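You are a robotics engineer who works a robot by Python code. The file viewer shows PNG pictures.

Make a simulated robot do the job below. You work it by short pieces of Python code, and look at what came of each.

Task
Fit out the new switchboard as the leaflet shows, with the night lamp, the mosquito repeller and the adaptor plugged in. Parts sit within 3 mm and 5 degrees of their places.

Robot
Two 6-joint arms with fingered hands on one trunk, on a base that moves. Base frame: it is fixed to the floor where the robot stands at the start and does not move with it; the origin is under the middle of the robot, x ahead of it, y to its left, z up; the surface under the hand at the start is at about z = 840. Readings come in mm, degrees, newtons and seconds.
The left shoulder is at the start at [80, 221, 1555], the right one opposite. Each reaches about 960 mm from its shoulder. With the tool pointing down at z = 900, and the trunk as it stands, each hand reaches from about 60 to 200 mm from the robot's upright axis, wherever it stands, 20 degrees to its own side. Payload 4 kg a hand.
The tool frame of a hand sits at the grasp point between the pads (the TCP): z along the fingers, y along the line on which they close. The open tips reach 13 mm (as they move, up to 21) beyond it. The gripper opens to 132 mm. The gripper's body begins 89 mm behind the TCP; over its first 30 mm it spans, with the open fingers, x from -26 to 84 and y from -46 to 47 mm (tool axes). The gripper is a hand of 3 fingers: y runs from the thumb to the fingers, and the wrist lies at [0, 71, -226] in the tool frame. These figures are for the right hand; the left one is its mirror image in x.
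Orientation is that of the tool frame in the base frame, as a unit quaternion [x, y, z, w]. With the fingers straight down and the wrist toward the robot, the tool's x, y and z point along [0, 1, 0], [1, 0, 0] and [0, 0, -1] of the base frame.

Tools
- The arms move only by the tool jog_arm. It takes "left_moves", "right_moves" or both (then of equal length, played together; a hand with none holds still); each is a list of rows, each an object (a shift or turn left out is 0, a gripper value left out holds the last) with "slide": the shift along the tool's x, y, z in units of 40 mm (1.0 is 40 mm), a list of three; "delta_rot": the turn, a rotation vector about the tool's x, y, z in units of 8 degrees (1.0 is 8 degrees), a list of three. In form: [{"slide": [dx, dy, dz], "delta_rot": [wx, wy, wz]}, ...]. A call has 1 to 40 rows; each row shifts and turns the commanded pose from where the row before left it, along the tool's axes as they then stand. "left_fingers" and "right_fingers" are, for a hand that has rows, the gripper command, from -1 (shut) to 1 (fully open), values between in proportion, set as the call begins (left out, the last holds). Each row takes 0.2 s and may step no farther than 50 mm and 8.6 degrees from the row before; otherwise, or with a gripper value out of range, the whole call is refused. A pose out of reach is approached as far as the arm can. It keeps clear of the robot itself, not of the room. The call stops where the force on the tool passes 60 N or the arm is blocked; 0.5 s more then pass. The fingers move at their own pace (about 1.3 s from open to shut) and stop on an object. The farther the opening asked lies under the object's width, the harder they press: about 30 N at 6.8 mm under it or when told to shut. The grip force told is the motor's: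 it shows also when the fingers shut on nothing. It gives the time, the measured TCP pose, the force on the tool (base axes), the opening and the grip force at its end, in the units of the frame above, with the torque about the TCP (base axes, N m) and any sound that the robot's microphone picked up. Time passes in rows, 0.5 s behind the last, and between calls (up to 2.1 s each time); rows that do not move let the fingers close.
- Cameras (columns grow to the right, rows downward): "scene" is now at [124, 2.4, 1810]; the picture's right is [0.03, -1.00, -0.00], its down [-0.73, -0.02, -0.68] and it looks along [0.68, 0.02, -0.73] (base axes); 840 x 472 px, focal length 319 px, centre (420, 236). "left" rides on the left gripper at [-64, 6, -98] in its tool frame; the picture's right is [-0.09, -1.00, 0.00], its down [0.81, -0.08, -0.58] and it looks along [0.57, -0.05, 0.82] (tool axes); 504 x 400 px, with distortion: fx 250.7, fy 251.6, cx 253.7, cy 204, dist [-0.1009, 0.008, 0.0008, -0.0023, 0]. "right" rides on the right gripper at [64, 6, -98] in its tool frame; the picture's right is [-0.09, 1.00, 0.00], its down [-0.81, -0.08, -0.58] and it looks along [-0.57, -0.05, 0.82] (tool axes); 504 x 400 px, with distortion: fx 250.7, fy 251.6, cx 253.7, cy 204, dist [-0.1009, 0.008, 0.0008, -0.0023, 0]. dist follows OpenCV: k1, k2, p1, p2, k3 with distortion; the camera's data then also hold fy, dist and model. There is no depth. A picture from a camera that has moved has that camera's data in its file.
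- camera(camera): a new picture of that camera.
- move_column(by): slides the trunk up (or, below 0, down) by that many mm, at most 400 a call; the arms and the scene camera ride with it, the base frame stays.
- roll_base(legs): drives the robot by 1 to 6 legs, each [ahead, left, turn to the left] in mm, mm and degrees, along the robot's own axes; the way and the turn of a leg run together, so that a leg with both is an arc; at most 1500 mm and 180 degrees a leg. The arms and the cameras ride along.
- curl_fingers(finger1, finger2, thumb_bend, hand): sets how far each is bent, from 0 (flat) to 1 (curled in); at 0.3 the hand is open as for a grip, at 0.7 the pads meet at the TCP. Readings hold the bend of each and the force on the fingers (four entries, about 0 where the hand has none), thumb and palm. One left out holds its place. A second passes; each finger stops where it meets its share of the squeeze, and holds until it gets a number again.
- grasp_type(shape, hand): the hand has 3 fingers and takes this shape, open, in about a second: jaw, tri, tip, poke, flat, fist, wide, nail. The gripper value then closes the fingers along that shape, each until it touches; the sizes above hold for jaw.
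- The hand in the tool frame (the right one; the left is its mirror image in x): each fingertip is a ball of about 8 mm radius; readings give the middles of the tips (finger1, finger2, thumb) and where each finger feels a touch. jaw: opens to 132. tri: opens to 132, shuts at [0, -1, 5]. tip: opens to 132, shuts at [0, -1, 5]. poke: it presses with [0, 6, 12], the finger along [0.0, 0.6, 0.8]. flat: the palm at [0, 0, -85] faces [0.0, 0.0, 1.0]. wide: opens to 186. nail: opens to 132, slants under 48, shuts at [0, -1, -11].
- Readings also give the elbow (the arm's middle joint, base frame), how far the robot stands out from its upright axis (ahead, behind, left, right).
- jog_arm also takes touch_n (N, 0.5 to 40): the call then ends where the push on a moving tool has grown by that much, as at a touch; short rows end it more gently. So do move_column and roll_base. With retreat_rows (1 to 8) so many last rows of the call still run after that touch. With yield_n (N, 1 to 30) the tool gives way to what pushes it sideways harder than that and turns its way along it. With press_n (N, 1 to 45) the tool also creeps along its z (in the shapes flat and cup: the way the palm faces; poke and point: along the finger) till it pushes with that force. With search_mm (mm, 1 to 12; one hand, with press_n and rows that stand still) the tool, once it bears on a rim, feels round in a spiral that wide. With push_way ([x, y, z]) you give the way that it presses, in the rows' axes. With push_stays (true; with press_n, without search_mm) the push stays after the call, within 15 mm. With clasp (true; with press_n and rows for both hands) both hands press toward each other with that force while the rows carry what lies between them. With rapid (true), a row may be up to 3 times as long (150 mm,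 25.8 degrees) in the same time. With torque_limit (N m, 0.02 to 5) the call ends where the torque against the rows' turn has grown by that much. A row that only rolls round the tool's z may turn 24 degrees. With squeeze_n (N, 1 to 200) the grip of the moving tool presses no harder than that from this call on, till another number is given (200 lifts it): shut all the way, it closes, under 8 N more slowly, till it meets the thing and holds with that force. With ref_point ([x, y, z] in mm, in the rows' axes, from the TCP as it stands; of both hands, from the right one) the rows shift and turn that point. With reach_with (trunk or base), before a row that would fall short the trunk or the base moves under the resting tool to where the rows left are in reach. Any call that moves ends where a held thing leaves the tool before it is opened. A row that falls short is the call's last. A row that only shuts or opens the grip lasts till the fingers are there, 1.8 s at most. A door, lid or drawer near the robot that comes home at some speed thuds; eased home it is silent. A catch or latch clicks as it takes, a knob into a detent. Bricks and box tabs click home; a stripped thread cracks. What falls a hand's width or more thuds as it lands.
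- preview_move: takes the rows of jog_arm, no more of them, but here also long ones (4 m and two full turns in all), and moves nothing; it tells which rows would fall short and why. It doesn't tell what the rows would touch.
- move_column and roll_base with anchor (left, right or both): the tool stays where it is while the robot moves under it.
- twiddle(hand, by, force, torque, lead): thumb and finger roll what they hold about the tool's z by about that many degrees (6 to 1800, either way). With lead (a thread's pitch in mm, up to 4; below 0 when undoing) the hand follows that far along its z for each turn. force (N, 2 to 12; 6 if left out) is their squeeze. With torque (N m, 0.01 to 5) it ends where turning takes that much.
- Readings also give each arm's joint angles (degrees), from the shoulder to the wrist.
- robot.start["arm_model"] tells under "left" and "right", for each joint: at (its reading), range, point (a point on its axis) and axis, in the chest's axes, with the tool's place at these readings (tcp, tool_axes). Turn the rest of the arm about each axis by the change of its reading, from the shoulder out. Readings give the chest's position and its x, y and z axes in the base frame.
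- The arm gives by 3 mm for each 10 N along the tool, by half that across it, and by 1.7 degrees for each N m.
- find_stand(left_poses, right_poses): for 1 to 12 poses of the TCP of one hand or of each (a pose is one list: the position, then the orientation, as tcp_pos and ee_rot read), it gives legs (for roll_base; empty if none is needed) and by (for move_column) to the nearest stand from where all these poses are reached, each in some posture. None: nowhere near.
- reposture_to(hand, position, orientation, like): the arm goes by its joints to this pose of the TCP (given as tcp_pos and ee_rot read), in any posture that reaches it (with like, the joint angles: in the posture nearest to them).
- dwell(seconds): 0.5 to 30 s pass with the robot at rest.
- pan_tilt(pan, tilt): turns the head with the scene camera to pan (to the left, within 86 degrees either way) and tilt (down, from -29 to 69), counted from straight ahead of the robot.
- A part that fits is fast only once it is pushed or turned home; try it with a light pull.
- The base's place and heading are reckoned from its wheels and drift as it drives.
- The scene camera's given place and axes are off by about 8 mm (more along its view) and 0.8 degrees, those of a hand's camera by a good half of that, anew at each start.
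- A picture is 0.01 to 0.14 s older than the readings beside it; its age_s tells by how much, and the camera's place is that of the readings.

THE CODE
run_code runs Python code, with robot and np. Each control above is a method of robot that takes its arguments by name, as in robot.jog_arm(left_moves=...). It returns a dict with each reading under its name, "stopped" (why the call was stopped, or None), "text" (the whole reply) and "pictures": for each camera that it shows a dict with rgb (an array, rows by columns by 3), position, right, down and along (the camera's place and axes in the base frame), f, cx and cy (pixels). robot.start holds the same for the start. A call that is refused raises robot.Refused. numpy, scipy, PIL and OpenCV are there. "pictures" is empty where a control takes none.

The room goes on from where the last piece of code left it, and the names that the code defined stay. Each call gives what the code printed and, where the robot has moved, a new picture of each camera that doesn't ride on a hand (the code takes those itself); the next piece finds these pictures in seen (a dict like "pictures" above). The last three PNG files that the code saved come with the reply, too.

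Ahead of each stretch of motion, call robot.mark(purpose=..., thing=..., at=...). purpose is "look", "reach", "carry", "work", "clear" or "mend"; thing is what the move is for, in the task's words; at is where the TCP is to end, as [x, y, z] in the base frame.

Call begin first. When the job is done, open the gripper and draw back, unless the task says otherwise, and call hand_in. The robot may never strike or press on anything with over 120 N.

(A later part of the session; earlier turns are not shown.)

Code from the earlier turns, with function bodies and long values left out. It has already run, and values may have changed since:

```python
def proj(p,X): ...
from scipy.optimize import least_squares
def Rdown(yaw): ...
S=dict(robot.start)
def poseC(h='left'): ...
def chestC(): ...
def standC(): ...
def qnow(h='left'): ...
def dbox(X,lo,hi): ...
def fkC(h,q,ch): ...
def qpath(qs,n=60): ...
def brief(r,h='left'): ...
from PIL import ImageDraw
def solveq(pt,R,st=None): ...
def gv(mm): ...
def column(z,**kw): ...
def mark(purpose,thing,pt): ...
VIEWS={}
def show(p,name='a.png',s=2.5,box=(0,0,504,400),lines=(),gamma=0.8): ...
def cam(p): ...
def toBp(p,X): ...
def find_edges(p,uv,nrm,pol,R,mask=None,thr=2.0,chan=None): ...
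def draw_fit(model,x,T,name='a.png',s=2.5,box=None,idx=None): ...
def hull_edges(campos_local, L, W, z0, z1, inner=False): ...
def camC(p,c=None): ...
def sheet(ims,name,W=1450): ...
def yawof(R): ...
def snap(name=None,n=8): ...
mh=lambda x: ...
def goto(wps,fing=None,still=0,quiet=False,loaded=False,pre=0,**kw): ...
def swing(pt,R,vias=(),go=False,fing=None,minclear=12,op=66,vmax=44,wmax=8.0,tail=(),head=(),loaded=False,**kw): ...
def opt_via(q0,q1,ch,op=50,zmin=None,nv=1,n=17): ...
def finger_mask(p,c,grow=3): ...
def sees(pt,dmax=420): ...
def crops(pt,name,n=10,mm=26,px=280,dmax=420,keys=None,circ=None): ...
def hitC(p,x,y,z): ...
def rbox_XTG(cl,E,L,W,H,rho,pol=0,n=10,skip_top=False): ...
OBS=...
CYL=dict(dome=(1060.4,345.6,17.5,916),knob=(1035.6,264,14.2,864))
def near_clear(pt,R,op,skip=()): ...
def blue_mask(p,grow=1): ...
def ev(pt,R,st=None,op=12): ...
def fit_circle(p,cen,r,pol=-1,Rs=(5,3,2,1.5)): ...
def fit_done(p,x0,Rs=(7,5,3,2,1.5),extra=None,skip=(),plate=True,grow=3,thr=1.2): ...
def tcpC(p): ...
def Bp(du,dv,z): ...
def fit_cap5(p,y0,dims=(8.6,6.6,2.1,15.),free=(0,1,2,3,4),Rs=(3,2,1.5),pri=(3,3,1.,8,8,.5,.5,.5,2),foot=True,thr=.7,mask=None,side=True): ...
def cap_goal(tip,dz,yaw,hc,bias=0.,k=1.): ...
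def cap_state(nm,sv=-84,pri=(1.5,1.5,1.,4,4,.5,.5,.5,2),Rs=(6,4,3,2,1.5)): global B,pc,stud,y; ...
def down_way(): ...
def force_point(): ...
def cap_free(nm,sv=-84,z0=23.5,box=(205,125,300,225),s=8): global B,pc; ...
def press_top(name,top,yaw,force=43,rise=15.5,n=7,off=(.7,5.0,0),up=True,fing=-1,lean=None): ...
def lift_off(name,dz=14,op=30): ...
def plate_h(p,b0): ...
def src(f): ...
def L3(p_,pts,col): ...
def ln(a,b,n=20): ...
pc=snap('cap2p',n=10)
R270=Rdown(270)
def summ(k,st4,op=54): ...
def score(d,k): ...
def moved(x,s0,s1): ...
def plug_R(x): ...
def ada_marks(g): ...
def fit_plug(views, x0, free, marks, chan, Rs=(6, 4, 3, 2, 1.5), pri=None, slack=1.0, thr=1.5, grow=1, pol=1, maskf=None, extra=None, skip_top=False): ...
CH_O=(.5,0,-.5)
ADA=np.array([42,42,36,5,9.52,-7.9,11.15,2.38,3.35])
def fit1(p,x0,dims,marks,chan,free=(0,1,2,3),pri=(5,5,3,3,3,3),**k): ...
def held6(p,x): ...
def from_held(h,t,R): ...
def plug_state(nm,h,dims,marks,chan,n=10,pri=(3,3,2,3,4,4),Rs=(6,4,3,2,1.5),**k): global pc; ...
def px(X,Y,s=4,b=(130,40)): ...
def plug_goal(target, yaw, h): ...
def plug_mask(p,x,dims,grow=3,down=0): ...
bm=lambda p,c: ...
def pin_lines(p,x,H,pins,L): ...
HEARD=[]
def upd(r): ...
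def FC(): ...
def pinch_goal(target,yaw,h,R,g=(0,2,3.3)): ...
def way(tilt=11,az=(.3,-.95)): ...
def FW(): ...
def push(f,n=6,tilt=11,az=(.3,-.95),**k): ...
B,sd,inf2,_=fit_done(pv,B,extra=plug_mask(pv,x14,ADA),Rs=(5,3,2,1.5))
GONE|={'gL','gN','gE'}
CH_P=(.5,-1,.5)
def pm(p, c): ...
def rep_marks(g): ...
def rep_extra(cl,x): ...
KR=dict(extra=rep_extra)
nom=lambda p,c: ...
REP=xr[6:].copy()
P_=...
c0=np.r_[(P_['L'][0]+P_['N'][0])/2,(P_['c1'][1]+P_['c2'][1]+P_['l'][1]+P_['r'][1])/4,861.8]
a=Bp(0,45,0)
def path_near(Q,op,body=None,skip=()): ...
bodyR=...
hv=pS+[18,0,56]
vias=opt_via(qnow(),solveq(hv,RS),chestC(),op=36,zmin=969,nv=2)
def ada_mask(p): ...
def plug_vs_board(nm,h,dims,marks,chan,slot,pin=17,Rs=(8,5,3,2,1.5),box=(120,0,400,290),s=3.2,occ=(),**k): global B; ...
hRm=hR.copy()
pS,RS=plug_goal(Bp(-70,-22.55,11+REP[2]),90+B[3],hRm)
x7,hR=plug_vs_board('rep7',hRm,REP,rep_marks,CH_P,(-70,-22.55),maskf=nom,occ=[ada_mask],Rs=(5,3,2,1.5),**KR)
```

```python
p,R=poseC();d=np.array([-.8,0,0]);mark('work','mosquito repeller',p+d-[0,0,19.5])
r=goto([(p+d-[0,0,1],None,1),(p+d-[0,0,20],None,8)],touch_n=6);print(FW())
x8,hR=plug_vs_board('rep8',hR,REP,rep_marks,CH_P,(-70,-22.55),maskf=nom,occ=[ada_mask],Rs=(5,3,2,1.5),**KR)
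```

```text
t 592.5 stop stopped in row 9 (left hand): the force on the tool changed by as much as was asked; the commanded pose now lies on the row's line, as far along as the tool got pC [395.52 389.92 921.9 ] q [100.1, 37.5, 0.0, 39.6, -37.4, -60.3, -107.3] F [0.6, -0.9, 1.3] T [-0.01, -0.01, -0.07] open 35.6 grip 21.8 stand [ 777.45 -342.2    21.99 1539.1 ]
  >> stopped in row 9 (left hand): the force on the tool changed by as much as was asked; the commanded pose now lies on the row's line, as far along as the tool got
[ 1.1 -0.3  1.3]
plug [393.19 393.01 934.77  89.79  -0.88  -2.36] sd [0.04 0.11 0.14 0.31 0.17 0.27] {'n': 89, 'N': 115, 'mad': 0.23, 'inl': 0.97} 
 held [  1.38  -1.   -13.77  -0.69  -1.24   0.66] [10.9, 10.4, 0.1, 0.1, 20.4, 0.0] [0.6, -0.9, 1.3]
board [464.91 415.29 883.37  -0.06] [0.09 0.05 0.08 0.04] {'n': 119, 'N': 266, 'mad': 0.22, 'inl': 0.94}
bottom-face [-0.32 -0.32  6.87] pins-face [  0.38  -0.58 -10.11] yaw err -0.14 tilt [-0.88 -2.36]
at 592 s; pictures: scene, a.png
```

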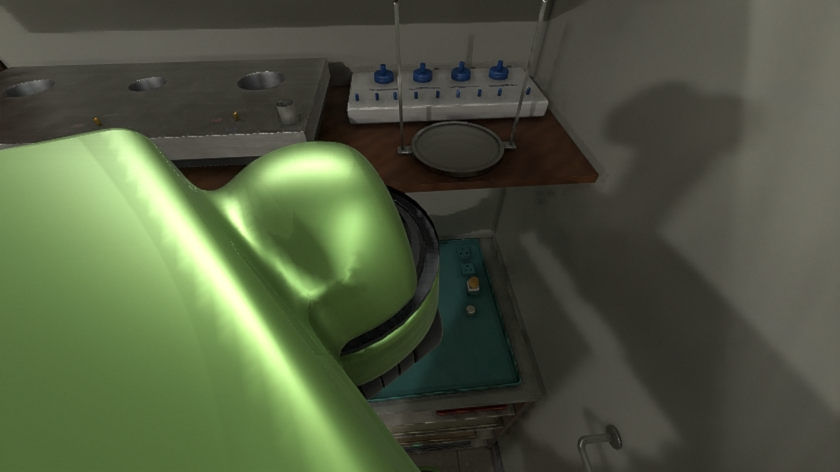

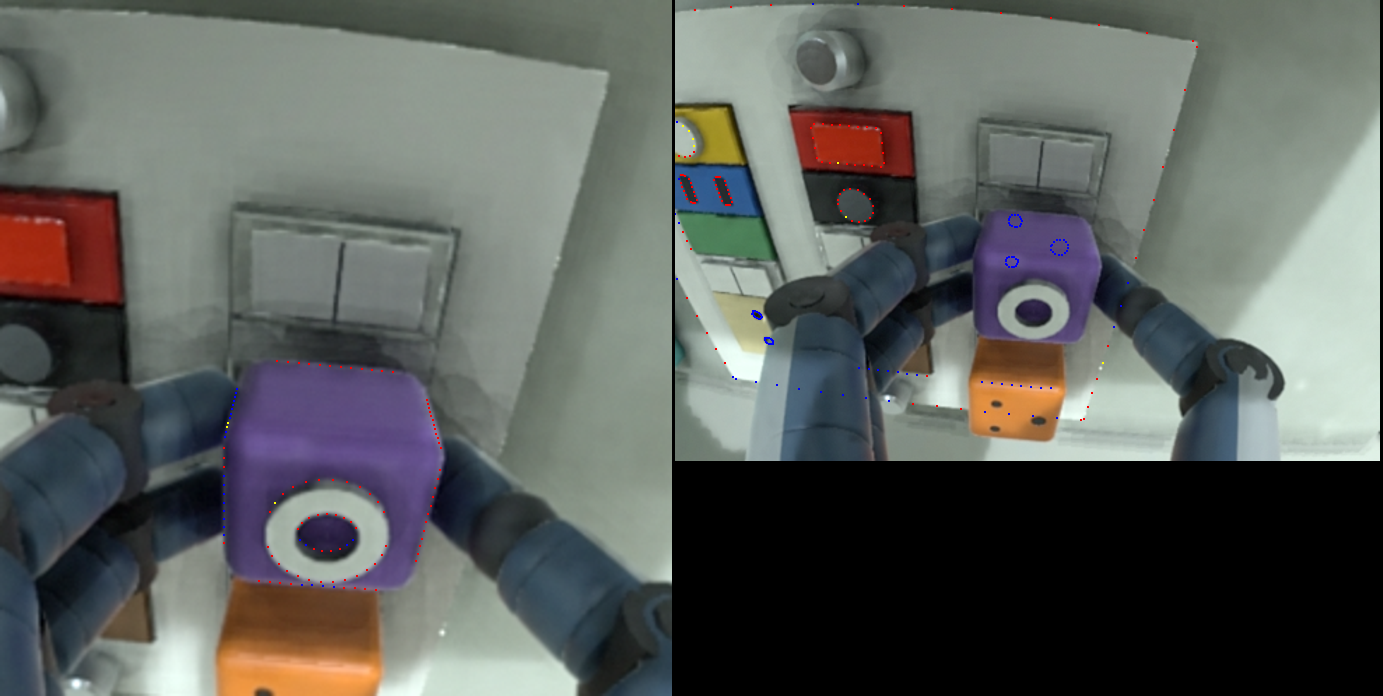

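```python
r=push(13,n=7,az=(.45,-.9))
x9,hR9=plug_vs_board('rep9',hR,REP,rep_marks,CH_P,(-70,-22.55),maskf=nom,occ=[ada_mask],Rs=(6,4,3,2,1.5),**KR);print(S['left_torque'])
```

```text
t 594.0 None pC [395.69 388.85 918.5 ] F [ 0.6 -0.2 11.4] at [-64.98 -26.2   21.13] [11.7, 11.9, 0.0, 0.1, 22.1, 0.0]
plug [393.34 392.22 932.54  89.96  -0.16  -2.28] sd [0.04 0.11 0.14 0.3  0.17 0.26] {'n': 91, 'N': 115, 'mad': 0.18, 'inl': 0.96} 
 held [  1.35  -1.32 -14.4   -0.82  -0.81   0.51] [11.7, 11.9, 0.0, 0.1, 22.1, 0.0] [0.3, -0.6, 11.4]
board [465.24 415.03 883.27   0.  ] [0.08 0.05 0.08 0.03] {'n': 109, 'N': 266, 'mad': 0.16, 'inl': 0.95}
bottom-face [-0.57 -0.36  4.74] pins-face [  0.11  -0.41 -12.25] yaw err -0.04 tilt [-0.16 -2.28]
[-0.04, -0.04, -0.03]
at 594 s; pictures: scene, a.png
```

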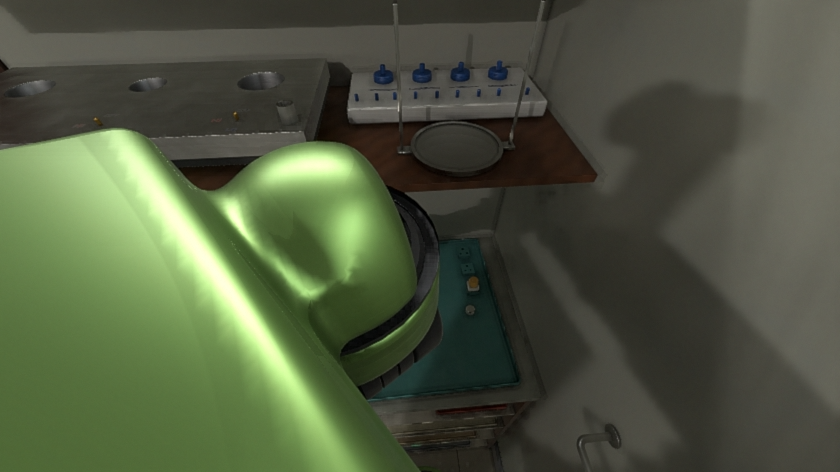

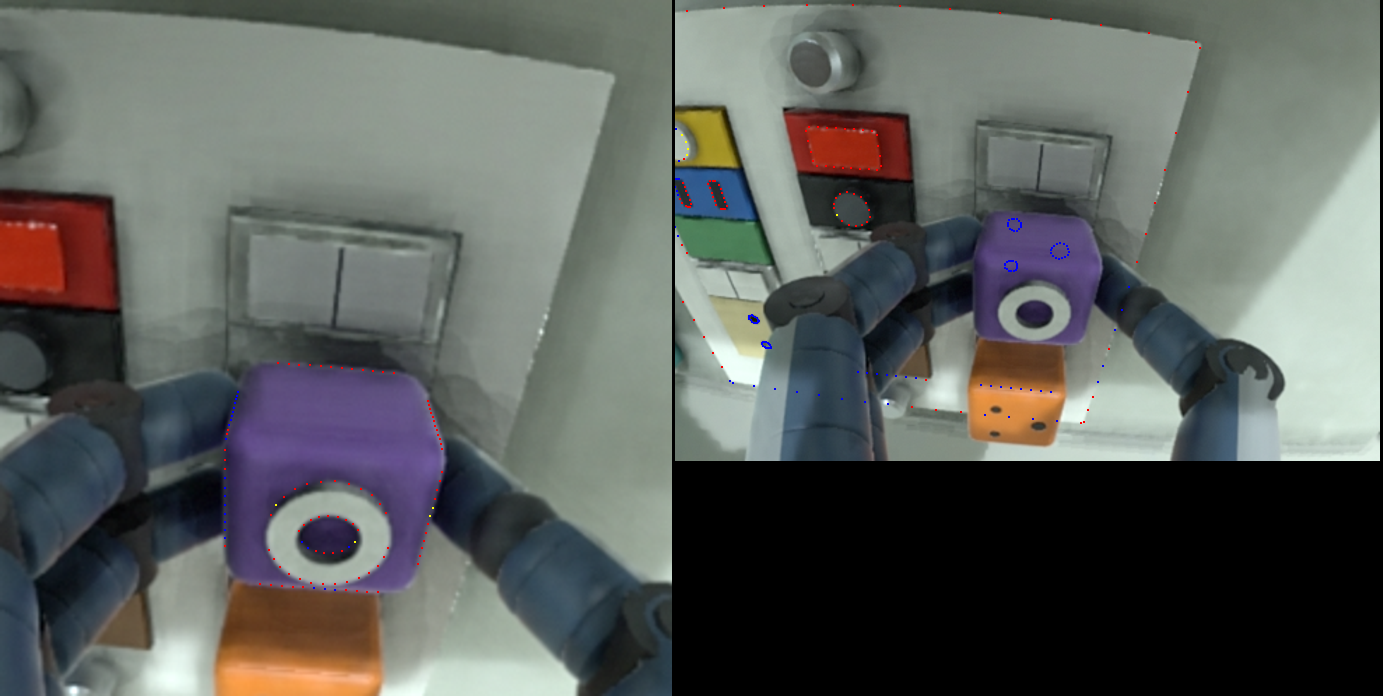

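```python
r=push(2,n=3,az=(.45,-.9))
p,R=poseC();Rp=Rdown(0);tpR=Bp(-69,-22.6,11+6+REP[2]+3);tg=tpR+[0,0,15.5]-Rp@[.7,2.5,0];print(ev(tg,Rp),ev(tg-[0,0,30],Rp),tg-p)
mark('work','mosquito repeller',tg-[0,0,9])
goto([(p+[0,0,14],None,1),(np.r_[p[:2],tg[2]+3],Rp,1)],fing=gv(49),pre=2,squeeze_n=200)
def plug_free(nm,x0,dims,marks,chan,slot,occ=(),**k):
    global B,pc
    pc=snap(nm,n=10);x,sd,inf,dbg=fit1(pc,x0,dims,marks,chan,free=(0,1,2,3,4,5),**k);m=plug_mask(pc,x,dims)
    for f in occ: m=m|f(pc)
    B,sd,inf2,_=fit_done(pc,B,extra=m,Rs=(5,3,2,1.5))
    print(x,inf,B,inf2,'\n top-seat',x[:3]-Bp(*slot,11+dims[2]),'yaw err',round(x[3]-90-B[3],2),'tilt',x[4:6])
    sheet(draw_fit(*dbg,None,s=2.4,box=(0,0,504,400)),'a.png');return x
x10=plug_free('rep10',x8,REP,rep_marks,CH_P,(-70,-22.55),occ=[ada_mask],grow=0,**KR)
```

```text
t 594.9 None pC [395.55 389.   919.  ] F [ 1.  -1.2  4.2] at None [10.8, 12.1, 0.1, 0.0, 21.7, 0.0]
([99.1, 35.6, 0.0, 47.4, -37.3, -65.0, -110.3], 7.9, {'leaf': 44, 'back': 143, 'shelf': 99, 'right': 383}) ([99.1, 38.2, 0.0, 37.6, -39.7, -59.3, -105.2], 7.9, {'leaf': 37, 'back': 143, 'shelf': 84, 'right': 384}) [-1.81  2.73 33.33]
t 597.1 stop None pC [398.14 389.89 954.7 ] q [99.4, 34.2, 0.0, 50.8, -36.7, -66.6, -111.8] F [0.2, 0.0, 0.5] T [0.02, -0.02, 0.0] open 48.8 grip 0.2 stand [ 777.52 -342.27   21.99 1537.9 ]
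[393.89 389.74 934.67  89.79  -0.64  -3.53] {'n': 115, 'N': 115, 'mad': 0.19, 'inl': 0.98} [465.9  412.93 884.42  -0.1 ] {'n': 148, 'N': 266, 'mad': 0.17, 'inl': 0.98} 
 top-seat [-1.98 -0.77  5.69] yaw err -0.11 tilt [-0.64 -3.53]
at 597 s; pictures: scene, a.png
```

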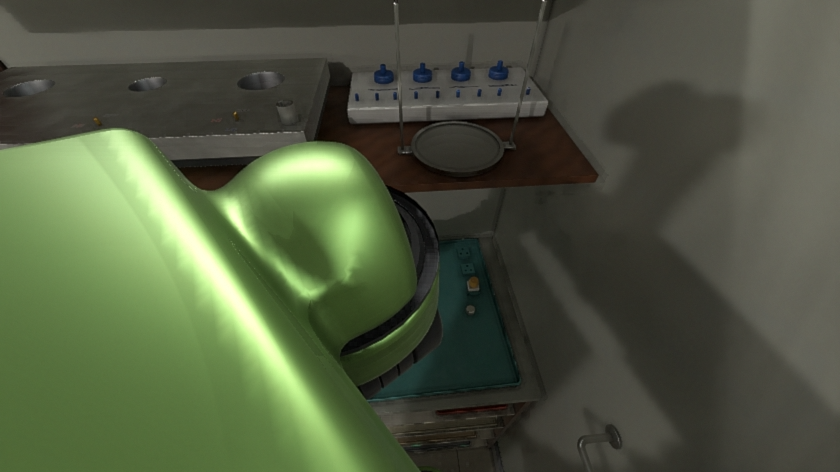

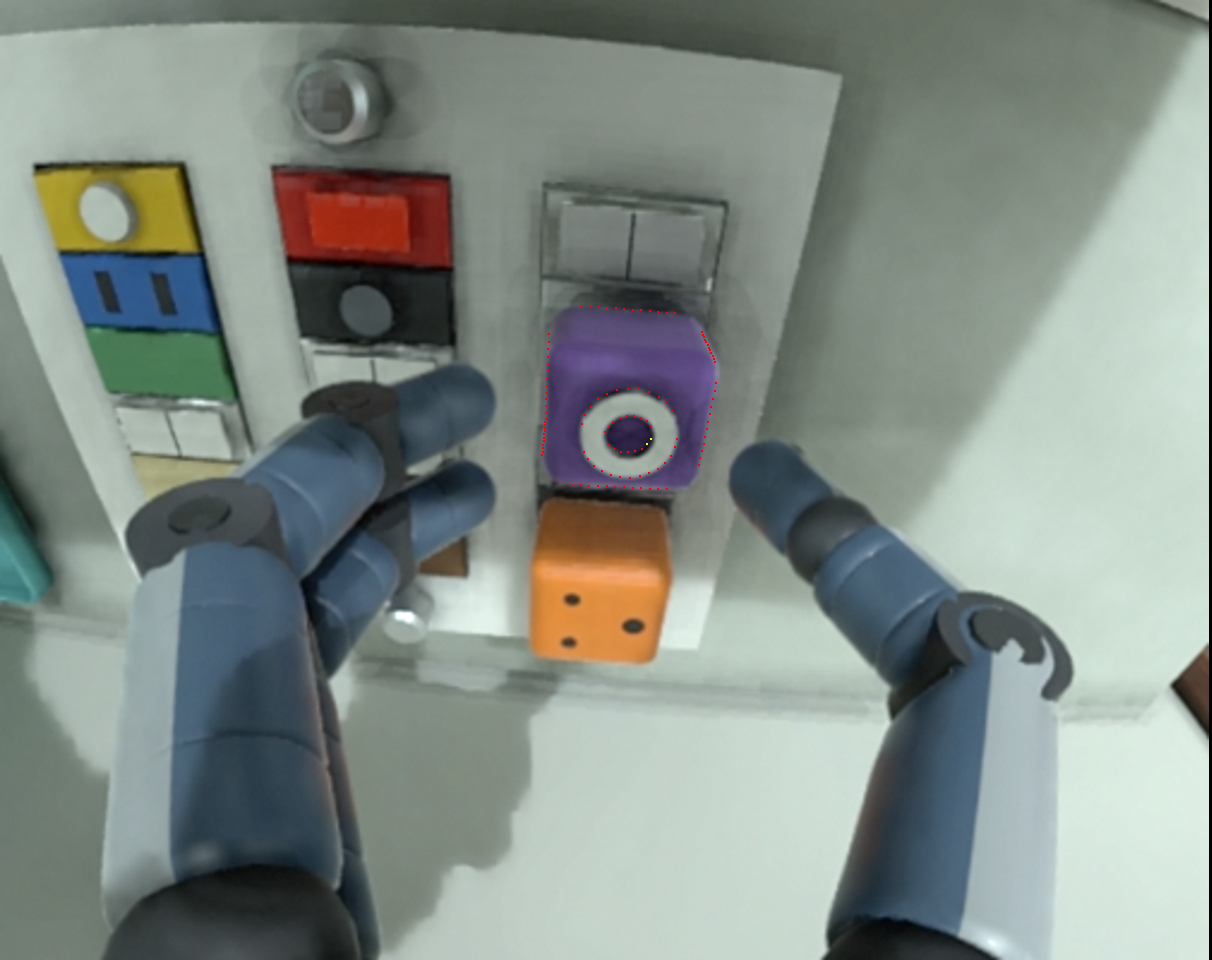

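```python
r=upd(robot.jog_arm(left_moves=[dict(slide=[0,-.5/40,0])],left_fingers=-1,squeeze_n=200))
r=upd(robot.jog_arm(left_moves=[dict(slide=[0,0,0])],left_fingers=-1)) if S['left_opening']>1 else r
print(S['left_fingertips'],S['left_finger forces'],FW(),r['time_s'])
r=push(34,n=10,az=(.45,-.9),tilt=10)
```

```text
[[-11.5, 1.1, 3.7], [12.2, 0.3, 2.6], [-0.2, -0.3, 0.4]] [0.0, 0.0, 0.0, 0.0, 0.1, 0.0] [ 0.3 -0.2  0.4] 599.5
  !! 601.8 heard: snap
t 601.8 None pC [400.33 386.19 939.6 ] F [ 8.6 -0.1 34.3] at [-69.82 -30.03  41.18] [0.0, 0.1, 0.1, 0.1, 0.0, 0.1]
at 602 s; pictures: scene
```

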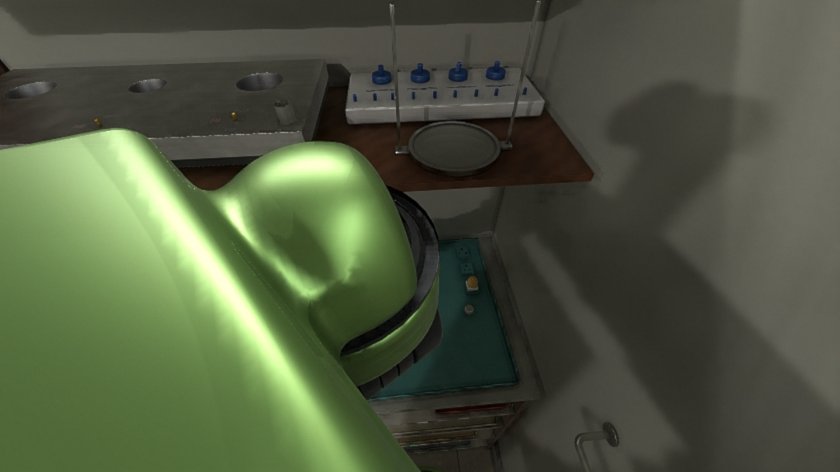

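```python
def ease_off(name,dz=22,op=48,az=(.45,-.9),tilt=10):
    p,R=poseC();mark('clear',name,p+[0,0,dz+1])
    push(6,n=4,az=az,tilt=tilt)
    p,R=poseC();goto([(p+[0,0,3],None,1),(p+[0,0,10],None,1)],loaded=True,quiet=True)
    goto([(p+[0,0,dz],None,1)],fing=gv(op))
ease_off('mosquito repeller',dz=24,op=46)
XR=plug_free('rep11',np.r_[Bp(-70,-22.55,11+REP[2]),90,0,0],REP,rep_marks,CH_P,(-70,-22.55),occ=[ada_mask],grow=0,**KR)
xa_,sd,inf,dbg=fit1(pc,np.r_[Bp(-70,45.3,46.5),90,0,0],ADA,ada_marks,CH_O,free=(0,1,2,3,4,5));print('adaptor',xa_[:3]-Bp(-70,45,47),xa_[3:],inf,HEARD)
```

```text
t 603.0 None pC [398.   386.36 939.8 ] F [3.6 0.4 7.1] at [-74.65 -28.54  41.38] [0.1, 0.1, 0.0, 0.0, 0.1, 0.1]
t 604.7 stop None pC [399.13 384.4  964.9 ] q [99.7, 32.9, 0.0, 54.5, -36.1, -68.4, -113.5] F [0.4, -0.1, -0.9] T [0.01, 0.01, 0.01] open 30.4 grip 0.0 stand [ 777.52 -342.27   21.99 1538.6 ]
[395.59 390.29 930.19  90.16  -0.09   0.18] {'n': 108, 'N': 115, 'mad': 0.11, 'inl': 0.98} [465.42 413.24 884.15  -0.03] {'n': 148, 'N': 266, 'mad': 0.2, 'inl': 1.0} 
 top-seat [ 0.19 -0.44  1.48] yaw err 0.19 tilt [-0.09  0.18]
adaptor [ 0.06  1.91 -1.62] [89.93 -0.63 -0.23] {'n': 126, 'N': 126, 'mad': 0.15, 'inl': 1.0} [(570.6, 'heard: snap'), (601.8, 'heard: snap')]
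at 605 s; pictures: scene, a.png
```

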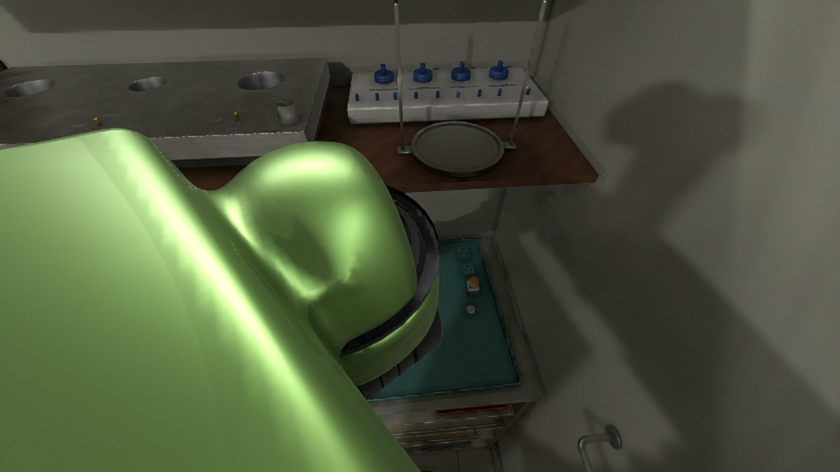

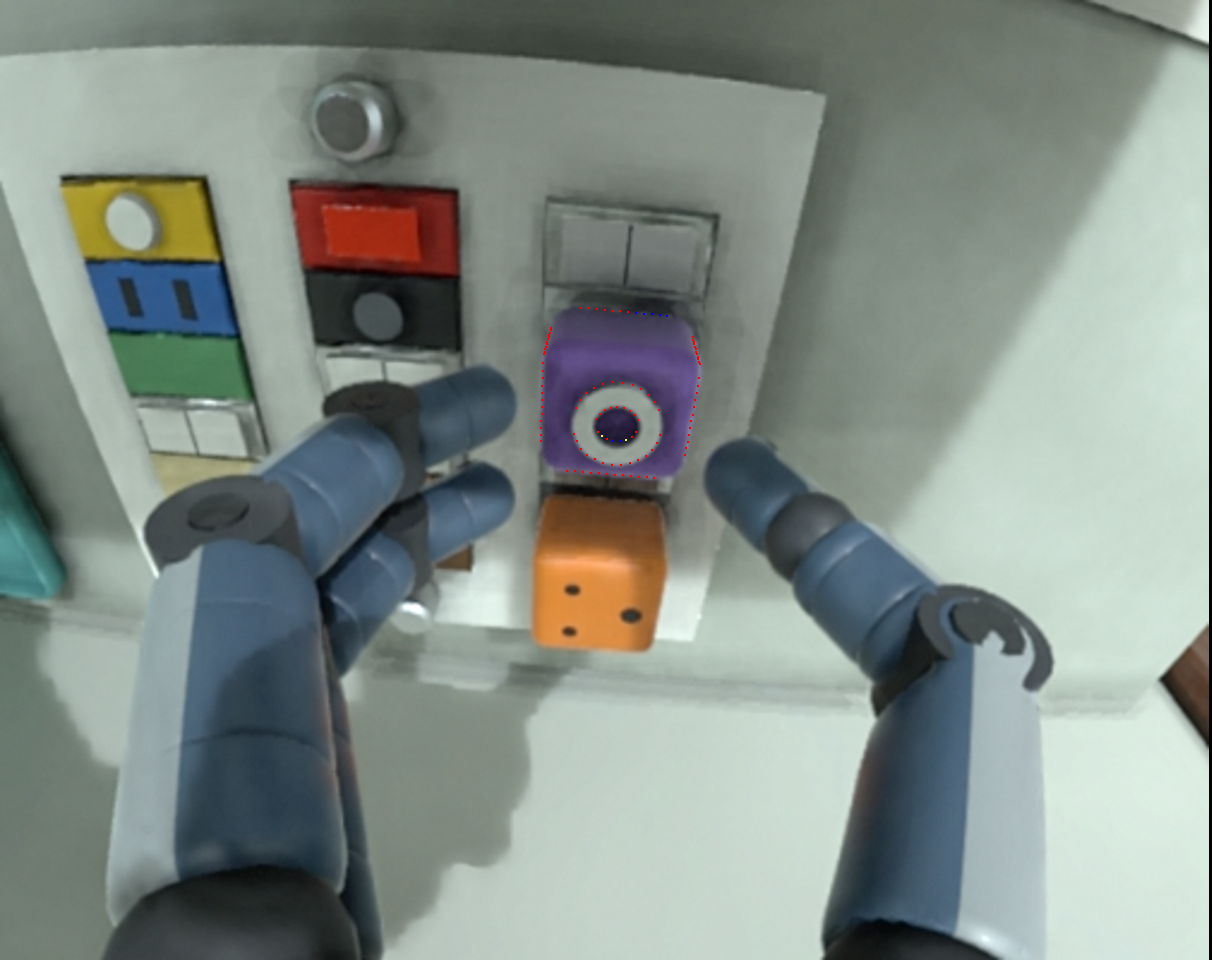

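```python
GONE|={'wL','wN','wE'};a=Bp(-70,-22.55,0);OBS['repB']=([a[0]-20,a[1]-19.2,890],[a[0]+20,a[1]+19.2,933])
crops([1060,346,885],'a.png',n=18,mm=36,px=238,dmax=300)
print([(k,int(d)) for k,x,d in sees([1060,346,885],300)])
```

```text
[('Lcap1b', 90), ('Lcap1c', 91), ('Lcap1', 103), ('Gcap1', 126), ('Hcap1', 129), ('rep4', 142), ('rep2', 161), ('Lc17', 171), ('Lc13', 175), ('Lc14', 175), ('Lc10', 180), ('Lc11', 180), ('Lc9', 181), ('rep1', 183), ('Lc12', 185), ('Hblue', 192), ('Lc8', 194), ('Hyellow', 200), ('Gblue', 208), ('Gyellow', 210), ('rep5', 212), ('Gsw3', 215), ('Hblack', 220), ('ada1', 222), ('ada5', 223), ('Gblack', 235), ('Lbeige', 250), ('Hsw2', 265), ('Gsw2', 275), ('Hbeige', 276), ('Gbeige', 284)]
at 605 s; pictures: a.png
```

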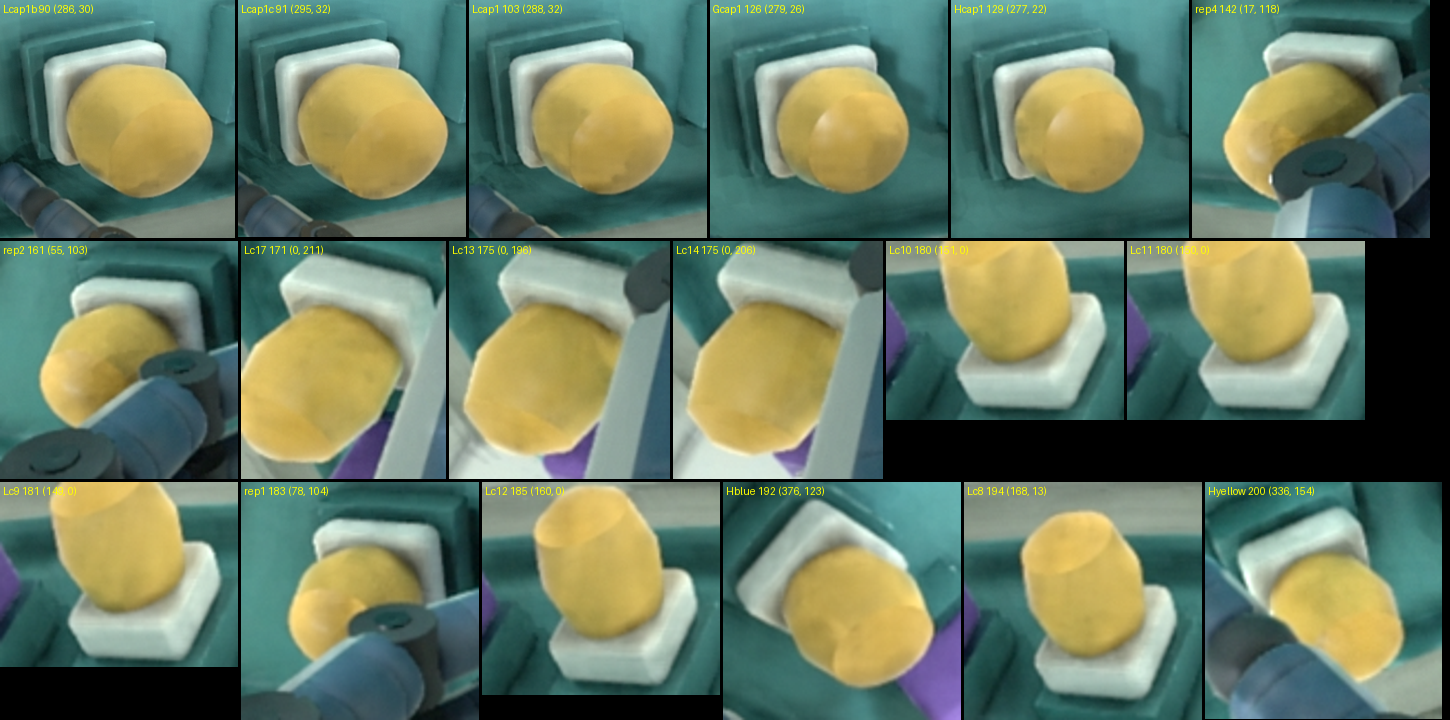

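```python
from scipy.spatial import ConvexHull
CH_Y=(.35,.15,-.5);AN=np.linspace(0,2*np.pi,48,endpoint=False)
def lathe_uv(p,c,t,M,prof):
    X=np.concatenate([np.c_[r*np.cos(AN),r*np.sin(AN),np.full(48,z)] for r,z in prof]);uv=proj(c,toBp(p,X@M.T+t));return uv[ConvexHull(uv).vertices]
def hull_dist(H,P):
    e=np.roll(H,-1,0)-H;n=np.c_[e[:,1],-e[:,0]];n/=np.linalg.norm(n,axis=1)[:,None];return ((P[:,None,:]-H[None])*n[None]).sum(-1).max(1)
def hull_samples(H,n=60):
    e=np.roll(H,-1,0)-H;l=np.linalg.norm(e,axis=1);s=np.r_[0,np.cumsum(l)];t=np.linspace(0,s[-1],n,endpoint=False);i=np.searchsorted(s,t,side='right')-1
    return H[i]+e[i]*((t-s[i])/l[i])[:,None],np.c_[-e[i,1],e[i,0]]/l[i][:,None]
def lamp_prof(x): return [(x[10],0),(x[11],x[12]),(x[13],x[14]),(x[15],x[16])]
def fit_lamp(views,x0,free,pri=None,slack=1.5,Rs=(6,4,3,2,1.5,1.5),maskf=None,thr=1.5,base=True,bthr=2.,fine=None):
    # x: u,v,z of the base's top, yaw,rx,ry, L,W,H,rho, r0, r1,z1, r2,z2, r3,z3
    x0=np.array(x0,float);free=list(free);nf=len(free);nv=len(views) if len(views)>1 else 0;cs=[cam(p) for p in views];cc=[camC(p,c) for p,c in zip(views,cs)]
    mk=[finger_mask(p,c,1) if maskf is None else maskf(p,c) for p,c in zip(views,cs)];xi=x0[free].copy();y=np.r_[xi,np.zeros(3*nv)]
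    pr=np.full(len(x0),5.) if pri is None else np.r_[pri,np.full(len(x0)-len(pri),5.)]
    def geo(y,k):
        x=x0.copy();x[free]=y[:nf];return x,x[:3]+(y[nf+3*k:nf+3*k+3] if nv else 0),plug_R(x)
    for R_ in Rs:
        T=[]
        for k,(p,c,m,c0) in enumerate(zip(views,cs,mk,cc)):
            x,t,M=geo(y,k);H=lathe_uv(p,c,t,M,lamp_prof(x));uv,nr=hull_samples(H);f,ok,_=find_edges(p,uv,nr,np.ones(len(uv)),R_,m,thr,CH_Y)
            cl=M.T@(c0-t);E=hull_edges(cl,x[6]-2*x[9],x[7]-2*x[9],-x[8]+x[9],-x[9]);X,Tn,G=rbox_XTG(cl,E,*x[6:10],1,n=12)
            ub=proj(c,toBp(p,X@M.T+t));d=proj(c,toBp(p,(X+.3*Tn)@M.T+t))-ub;d/=np.linalg.norm(d,axis=1)[:,None];nb=np.c_[d[:,1],-d[:,0]]
            fb,okb,_=find_edges(p,ub,nb,G if base is True else G*0,R_,m,bthr,None if base is not True else (.8,.1,.1));okb&=(hull_dist(H,ub)>2.5)&bool(base)
            T.append((f[ok],E,fb,nb,okb))
        def rs(y):
            r=[]
            for k,(p,c,c0,(f,E,fb,nb,okb)) in enumerate(zip(views,cs,cc,T)):
                x,t,M=geo(y,k);r.append(hull_dist(lathe_uv(p,c,t,M,lamp_prof(x)),f))
                X,_,_=rbox_XTG(M.T@(c0-t),E,*x[6:10],1,n=12);r.append(((proj(c,toBp(p,X@M.T+t))-fb)*nb).sum(1)[okb])
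            return np.concatenate(r)
        fs=max(1,R_/3/.35*.5)
        def rr(y):
            z=rs(y)/.35/fs;return np.r_[np.sign(z)*fs*np.sqrt(np.log1p(z*z)),y[nf:]/slack*2,(y[:nf]-xi)/pr[free]]
        so=least_squares(rr,y,max_nfev=12,diff_step=None);y=so.x
    r=rs(y);sd=np.sqrt(np.diag(np.linalg.pinv(so.jac.T@so.jac)))[:nf];x=geo(y,0)[0]
    def draw(s=4,box=None):
        ims=[]
        for k,(p,c,c0,(f,E,fb,nb,okb)) in enumerate(zip(views,cs,cc,T)):
            x,t,M=geo(y,k);H=lathe_uv(p,c,t,M,lamp_prof(x));ub=proj(c,toBp(p,rbox_XTG(M.T@(c0-t),E,*x[6:10],1,n=12)[0]@M.T+t));A=np.r_[H,ub]
            bx=box or tuple(int(v) for v in(*np.clip(A.min(0)-8,0,[504,400]),*np.clip(A.max(0)+8,0,[504,400])));sc=s if box else 340/max(bx[2]-bx[0],bx[3]-bx[1])
            im=show(p,None,sc,bx);d=ImageDraw.Draw(im)
            for (u,v),col in [(q,(255,0,0)) for q in hull_samples(H,70)[0]]+[(q,(255,0,0) if o else (0,0,255)) for q,o in zip(ub,okb)]:
                X_,Y_=(u-bx[0]+.5)*sc,(v-bx[1]+.5)*sc;d.rectangle([X_-1,Y_-1,X_,Y_],fill=col)
            ims.append(im)
        return ims
    return x,sd,dict(n=len(r),nb=int(sum(t[4].sum() for t in T)),mad=round(float(np.median(np.abs(r))),2),inl=round(float((np.abs(r)<.8).mean()),2)),draw
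vs=[VIEWS[k] for k in('rep5','ada1','Lcap1','Hcap1','Lc8','Hblue','Hbeige','Lc12')]
xl,sd,inf,dr=fit_lamp(vs,[1060,346,877,0,0,0,36,36,15,3.5,12,16.5,12,13.5,30,4,36],[0,1,2,3,6,7,8,9,10,11,12,13,14,15,16],Rs=(8,6,4,3,2,1.5,1.5));print(xl,sd,inf)
sheet(dr(),'a.png')
```

```text
[1060.41  345.63  877.8    -0.23    0.      0.     36.18   36.3    16.08
    4.24   14.85   16.95   13.38   13.01   26.56    5.65   31.17] [0.32 0.27 0.4  0.09 0.13 0.14 0.12 0.19 0.05 0.04 0.14 0.06 0.11 1.12
 0.63] {'n': 883, 'nb': 415, 'mad': 0.08, 'inl': 1.0}
at 605 s; pictures: a.png
```

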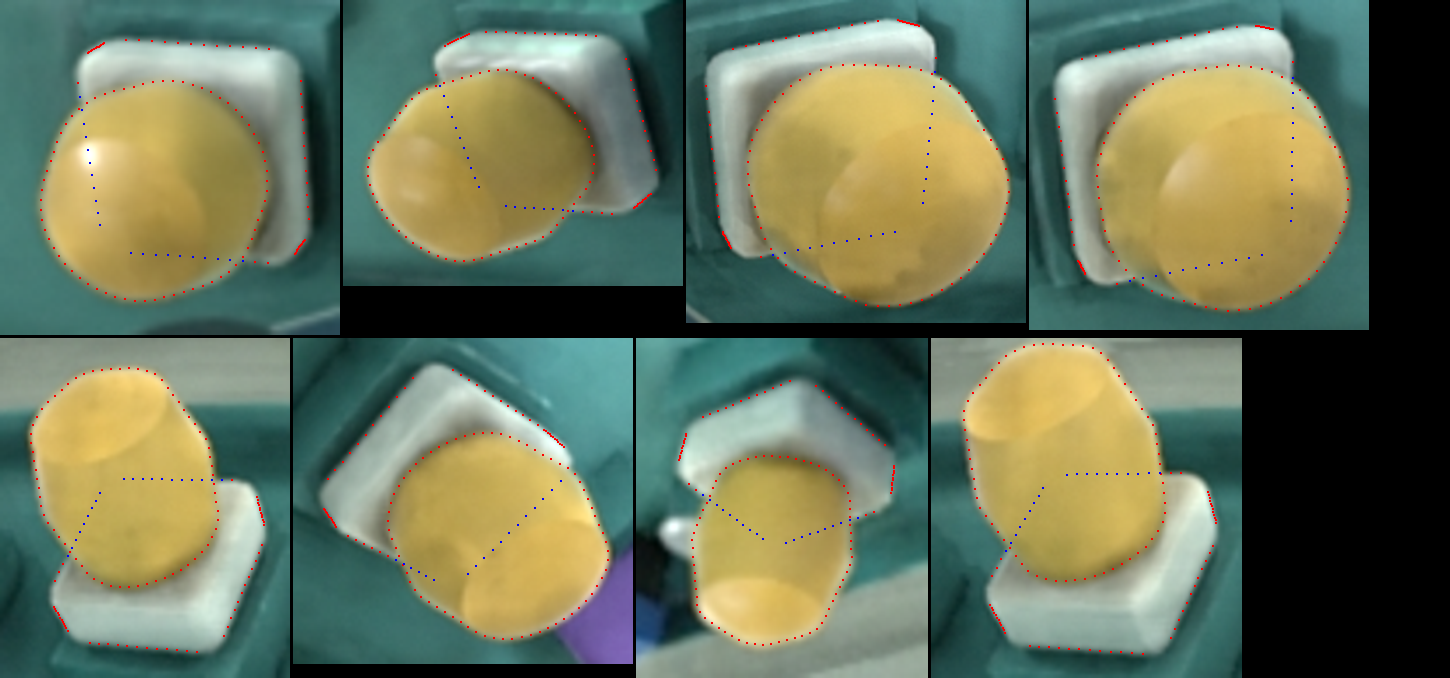

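```python
LAMP=xl[6:].copy();gL=np.array([1060,346,874.5]);st=standC()
for z in (1485,1495,1505): print(z,[ev(np.array([u_,458.5,zz]),Rdown(0),(*st[:3],z),op=36)[0:3:2] if ev(np.array([u_,458.5,zz]),Rdown(0),(*st[:3],z),op=36) else None for u_,zz in ((536,908),(466,905))])
hovL=gL+[-6,0,52+48];h0=hovL+[-16,4,6]
vias=opt_via(qnow(),solveq(h0,R270),chestC(),op=46,zmin=963,nv=2)
print(path_near(qpath([qnow()]+vias+[solveq(h0,R270)]),46))
swing(h0,R270,vias=vias,tail=[(hovL,R270)],op=46)
```

```text
1485 [([83.7, 36.3, 0.0, 47.7, -39.7, -75.3, -98.3], {'leaf': 31, 'back': 76, 'shelf': 118, 'right': 371}), ([90.1, 43.5, 0.0, 34.1, -40.5, -66.4, -99.0], {'leaf': 28, 'back': 76, 'shelf': 92, 'right': 378})]
1495 [([83.7, 36.9, 0.0, 44.9, -40.1, -73.7, -96.9], {'leaf': 36, 'back': 76, 'shelf': 108, 'right': 371}), ([90.1, 45.0, 0.0, 29.4, -41.4, -64.0, -96.7], {'leaf': 40, 'back': 76, 'shelf': 78, 'right': 379})]
1505 [([83.7, 37.7, 0.0, 41.8, -40.6, -71.9, -95.3], {'leaf': 42, 'back': 76, 'shelf': 99, 'right': 371}), None]
{'adaB': 27, 'repB': 18}
({'leaf': (39, 2), 'shelf': (87, 3), 'counter': (105, 6), 'back': (76, 6), 'right': (95, 3)}, 963, 7)
17 [[394, 382, 964], [503, 432, 963], [618, 458, 963], [734, 460, 964], [846, 441, 967], [951, 401, 974]] every row is in reach
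at 605 s; pictures: scene
```

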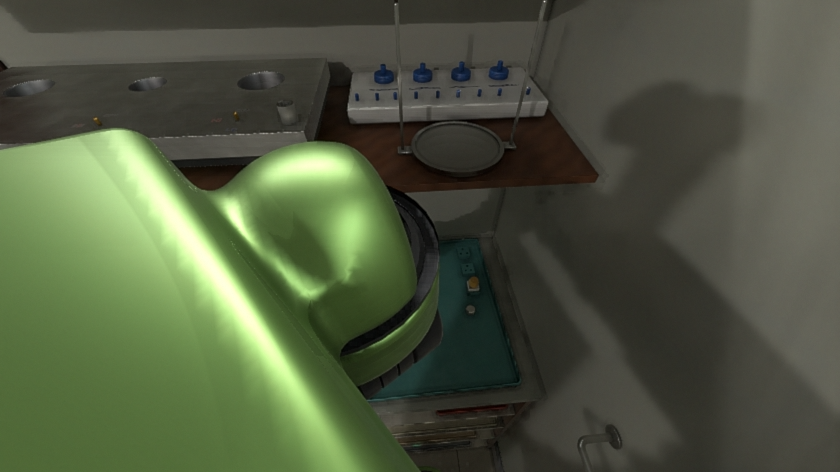

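```python
mark('reach','night lamp',gL)
swing(h0,R270,vias=vias,tail=[(hovL,R270)],op=46,go=True,fing=gv(47))
column(1490)
def lamp1(p,x0,free=(0,1,2,3),pri=(5,5,3,3,3,3),**k):
    x,sd,inf,dr=fit_lamp([p],np.r_[x0[:6],LAMP],free,pri=np.array(pri,float),**k);return x[:6],sd,inf,dr
pv=snap('lamp1',n=12);xl,sd,inf,dr=lamp1(pv,[1060,346,877.8,0,0,0],Rs=(8,6,4,3,2,1.5));p,R=poseC();print(xl,sd,inf,'in tool',R.T@(xl[:3]-p))
sheet(dr(3,(60,40,400,280)),'a.png')
```

```text
({'leaf': (39, 2), 'shelf': (87, 3), 'counter': (105, 6), 'back': (76, 6), 'right': (95, 3)}, 963, 7)
t 608.8 stop None pC [1056.03  349.6   968.4 ] q [31.6, 15.1, 0.0, 82.7, -25.0, -66.0, -139.8] F [0.8, 0.5, 0.4] T [-0.02, -0.03, 0.03] open 47.2 grip 0.1 stand [ 777.45 -342.2    21.99 1538.8 ]
t 610.1 stop None pC [1054.81  349.15  920.4 ] q [31.5, 15.1, 0.0, 82.7, -25.1, -66.2, -139.8] F [0.5, -0.8, 0.5] T [0.02, 0.02, -0.01] open 47.2 grip 0.1 stand [ 777.45 -342.2    21.99 1489.2 ]
[1060.45  347.05  877.67   -0.3     0.      0.  ] [0.09 0.04 0.16 0.29] {'n': 107, 'nb': 47, 'mad': 0.13, 'inl': 1.0} in tool [ 6.12  2.44 42.33]
at 610 s; pictures: scene, a.png
```

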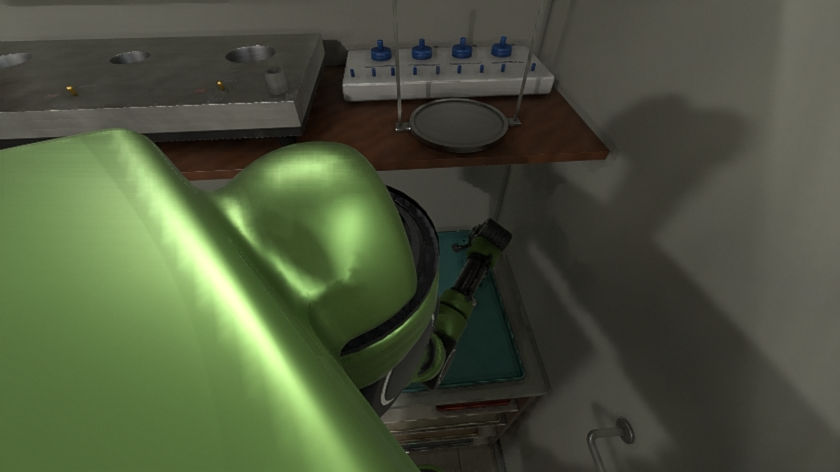

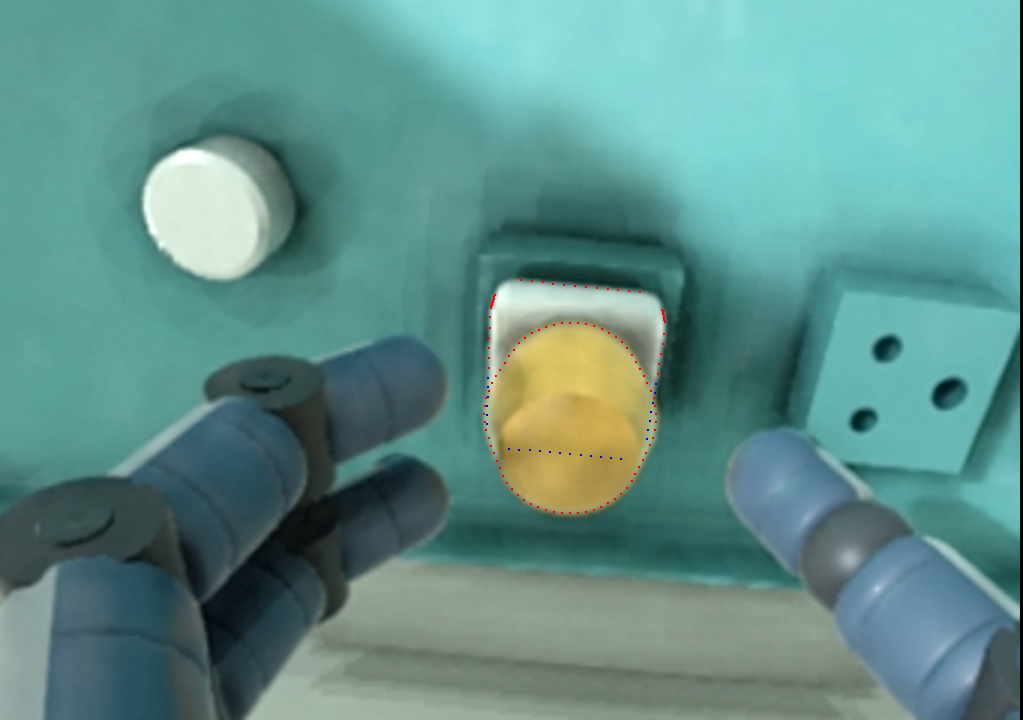

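```python
RA=Rdown(270+xl[3]*.5);gL=xl[:3]-RA@[.6,0.3,-3.2];mark('reach','night lamp',gL)
goto([(gL+[0,0,36],RA,1),(gL+[0,0,13],None,2)])
pv=snap('lamp2',n=10);xl,sd,inf,dr=lamp1(pv,xl);p,R=poseC();print(xl,inf,'in tool',R.T@(xl[:3]-p),yawof(R))
gL=xl[:3]-R@[.4,0.3,-3.2]
r=goto([(gL+[0,0,6],None,1),(gL,None,2)],touch_n=3)
pv=snap('lamp3',n=10);x3,sd,inf,dr=lamp1(pv,xl);p,R=poseC();print(x3,inf,'in tool',R.T@(x3[:3]-p),S['left_finger forces'])
sheet(dr(3,(120,60,380,300)),'a.png')
```

```text
t 611.6 stop None pC [1058.79  346.03  888.2 ] q [31.0, 15.4, 0.0, 77.0, -26.5, -61.5, -136.6] F [0.2, 0.1, 0.5] T [0.02, 0.02, 0.01] open 47.2 grip 0.1 stand [ 777.45 -342.2    21.99 1489.2 ]
[1059.93  348.25  877.71   -0.42    0.      0.  ] {'n': 108, 'nb': 49, 'mad': 0.16, 'inl': 0.98} in tool [ 1.3   0.34 10.  ] 269.9519778859225
t 612.7 stop None pC [1059.46  346.92  872.8 ] q [31.0, 15.8, 0.0, 74.0, -27.2, -59.2, -135.3] F [-0.6, -0.6, -0.4] T [0.01, 0.01, 0.03] open 47.2 grip 0.0 stand [ 777.45 -342.2    21.99 1489.2 ]
[1060.6   345.78  878.07   -0.08    0.      0.  ] {'n': 107, 'nb': 49, 'mad': 0.2, 'inl': 0.99} in tool [ 1.04  0.69 -4.36] [0.1, 0.0, 0.0, 0.0, 0.0, 0.0]
at 613 s; pictures: scene, a.png
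```

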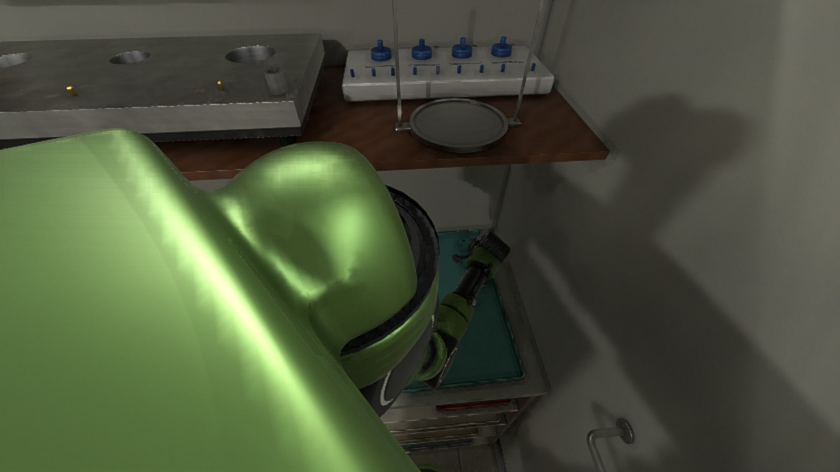

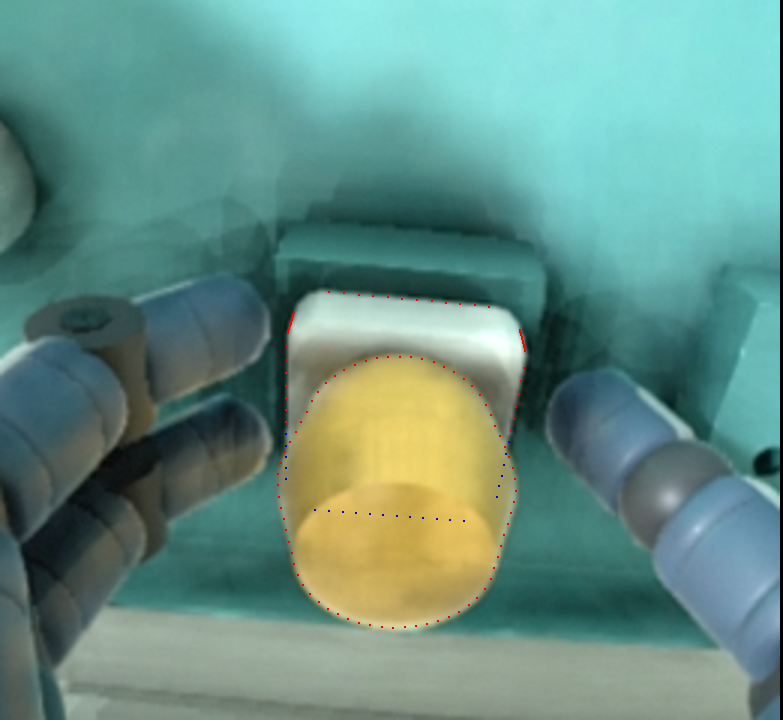

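```python
h0=held6(pv,x3)
r=upd(robot.jog_arm(left_moves=[dict(slide=[.4/40,0,-1.0/40])]+[dict(slide=[0,0,0])]*3,left_fingers=-1,squeeze_n=20));brief(r);print(S['left_fingertips'],S['left_touch'])
def lamp_state(nm,h,n=10,pri=(3,3,2,3,4,4),**k):
    global pc
    pc=snap(nm,n=n);t,R=tcpC(pc);x,sd,inf,dr=lamp1(pc,from_held(h,t,R),free=(0,1,2,3,4,5),pri=pri,maskf=lambda p,c:blue_mask(p,0),**k);h1=held6(pc,x)
    print('lamp',x,'sd',sd,inf,'\n held',h1,S['left_finger forces'],S['left_wrist_force']);return x,h1,dr
x4,hL,dr=lamp_state('lamp4',h0);sheet(dr(4,(160,110,340,290)),'a.png')
```

```text
t 614.1 stop None pC [1059.13  345.66  874.8 ] q [30.9, 15.7, 0.0, 74.2, -27.1, -59.5, -135.4] F [-0.1, -0.8, 2.2] T [-0.03, 0.05, 0.01] open 33.0 grip 19.9 stand [ 777.45 -342.2    21.99 1489.2 ]
[[-12.6, 23.0, 4.9], [11.9, 24.5, 4.7], [-0.1, -22.4, 2.7]] [[-11.7, 18.8, 5.2], [11.7, 18.2, 6.9], [-0.1, -17.2, 2.9]]
lamp [1060.34  346.96  878.71   -0.2     1.3     0.89] sd [0.08 0.04 0.13 0.37 0.2  0.37] {'n': 98, 'nb': 43, 'mad': 0.17, 'inl': 0.96} 
 held [ 1.01  0.32 -3.89  1.51 -0.59  0.24] [10.6, 11.0, 0.1, 0.0, 19.1, 0.0] [-0.1, -0.8, 2.2]
at 614 s; pictures: scene, a.png
```

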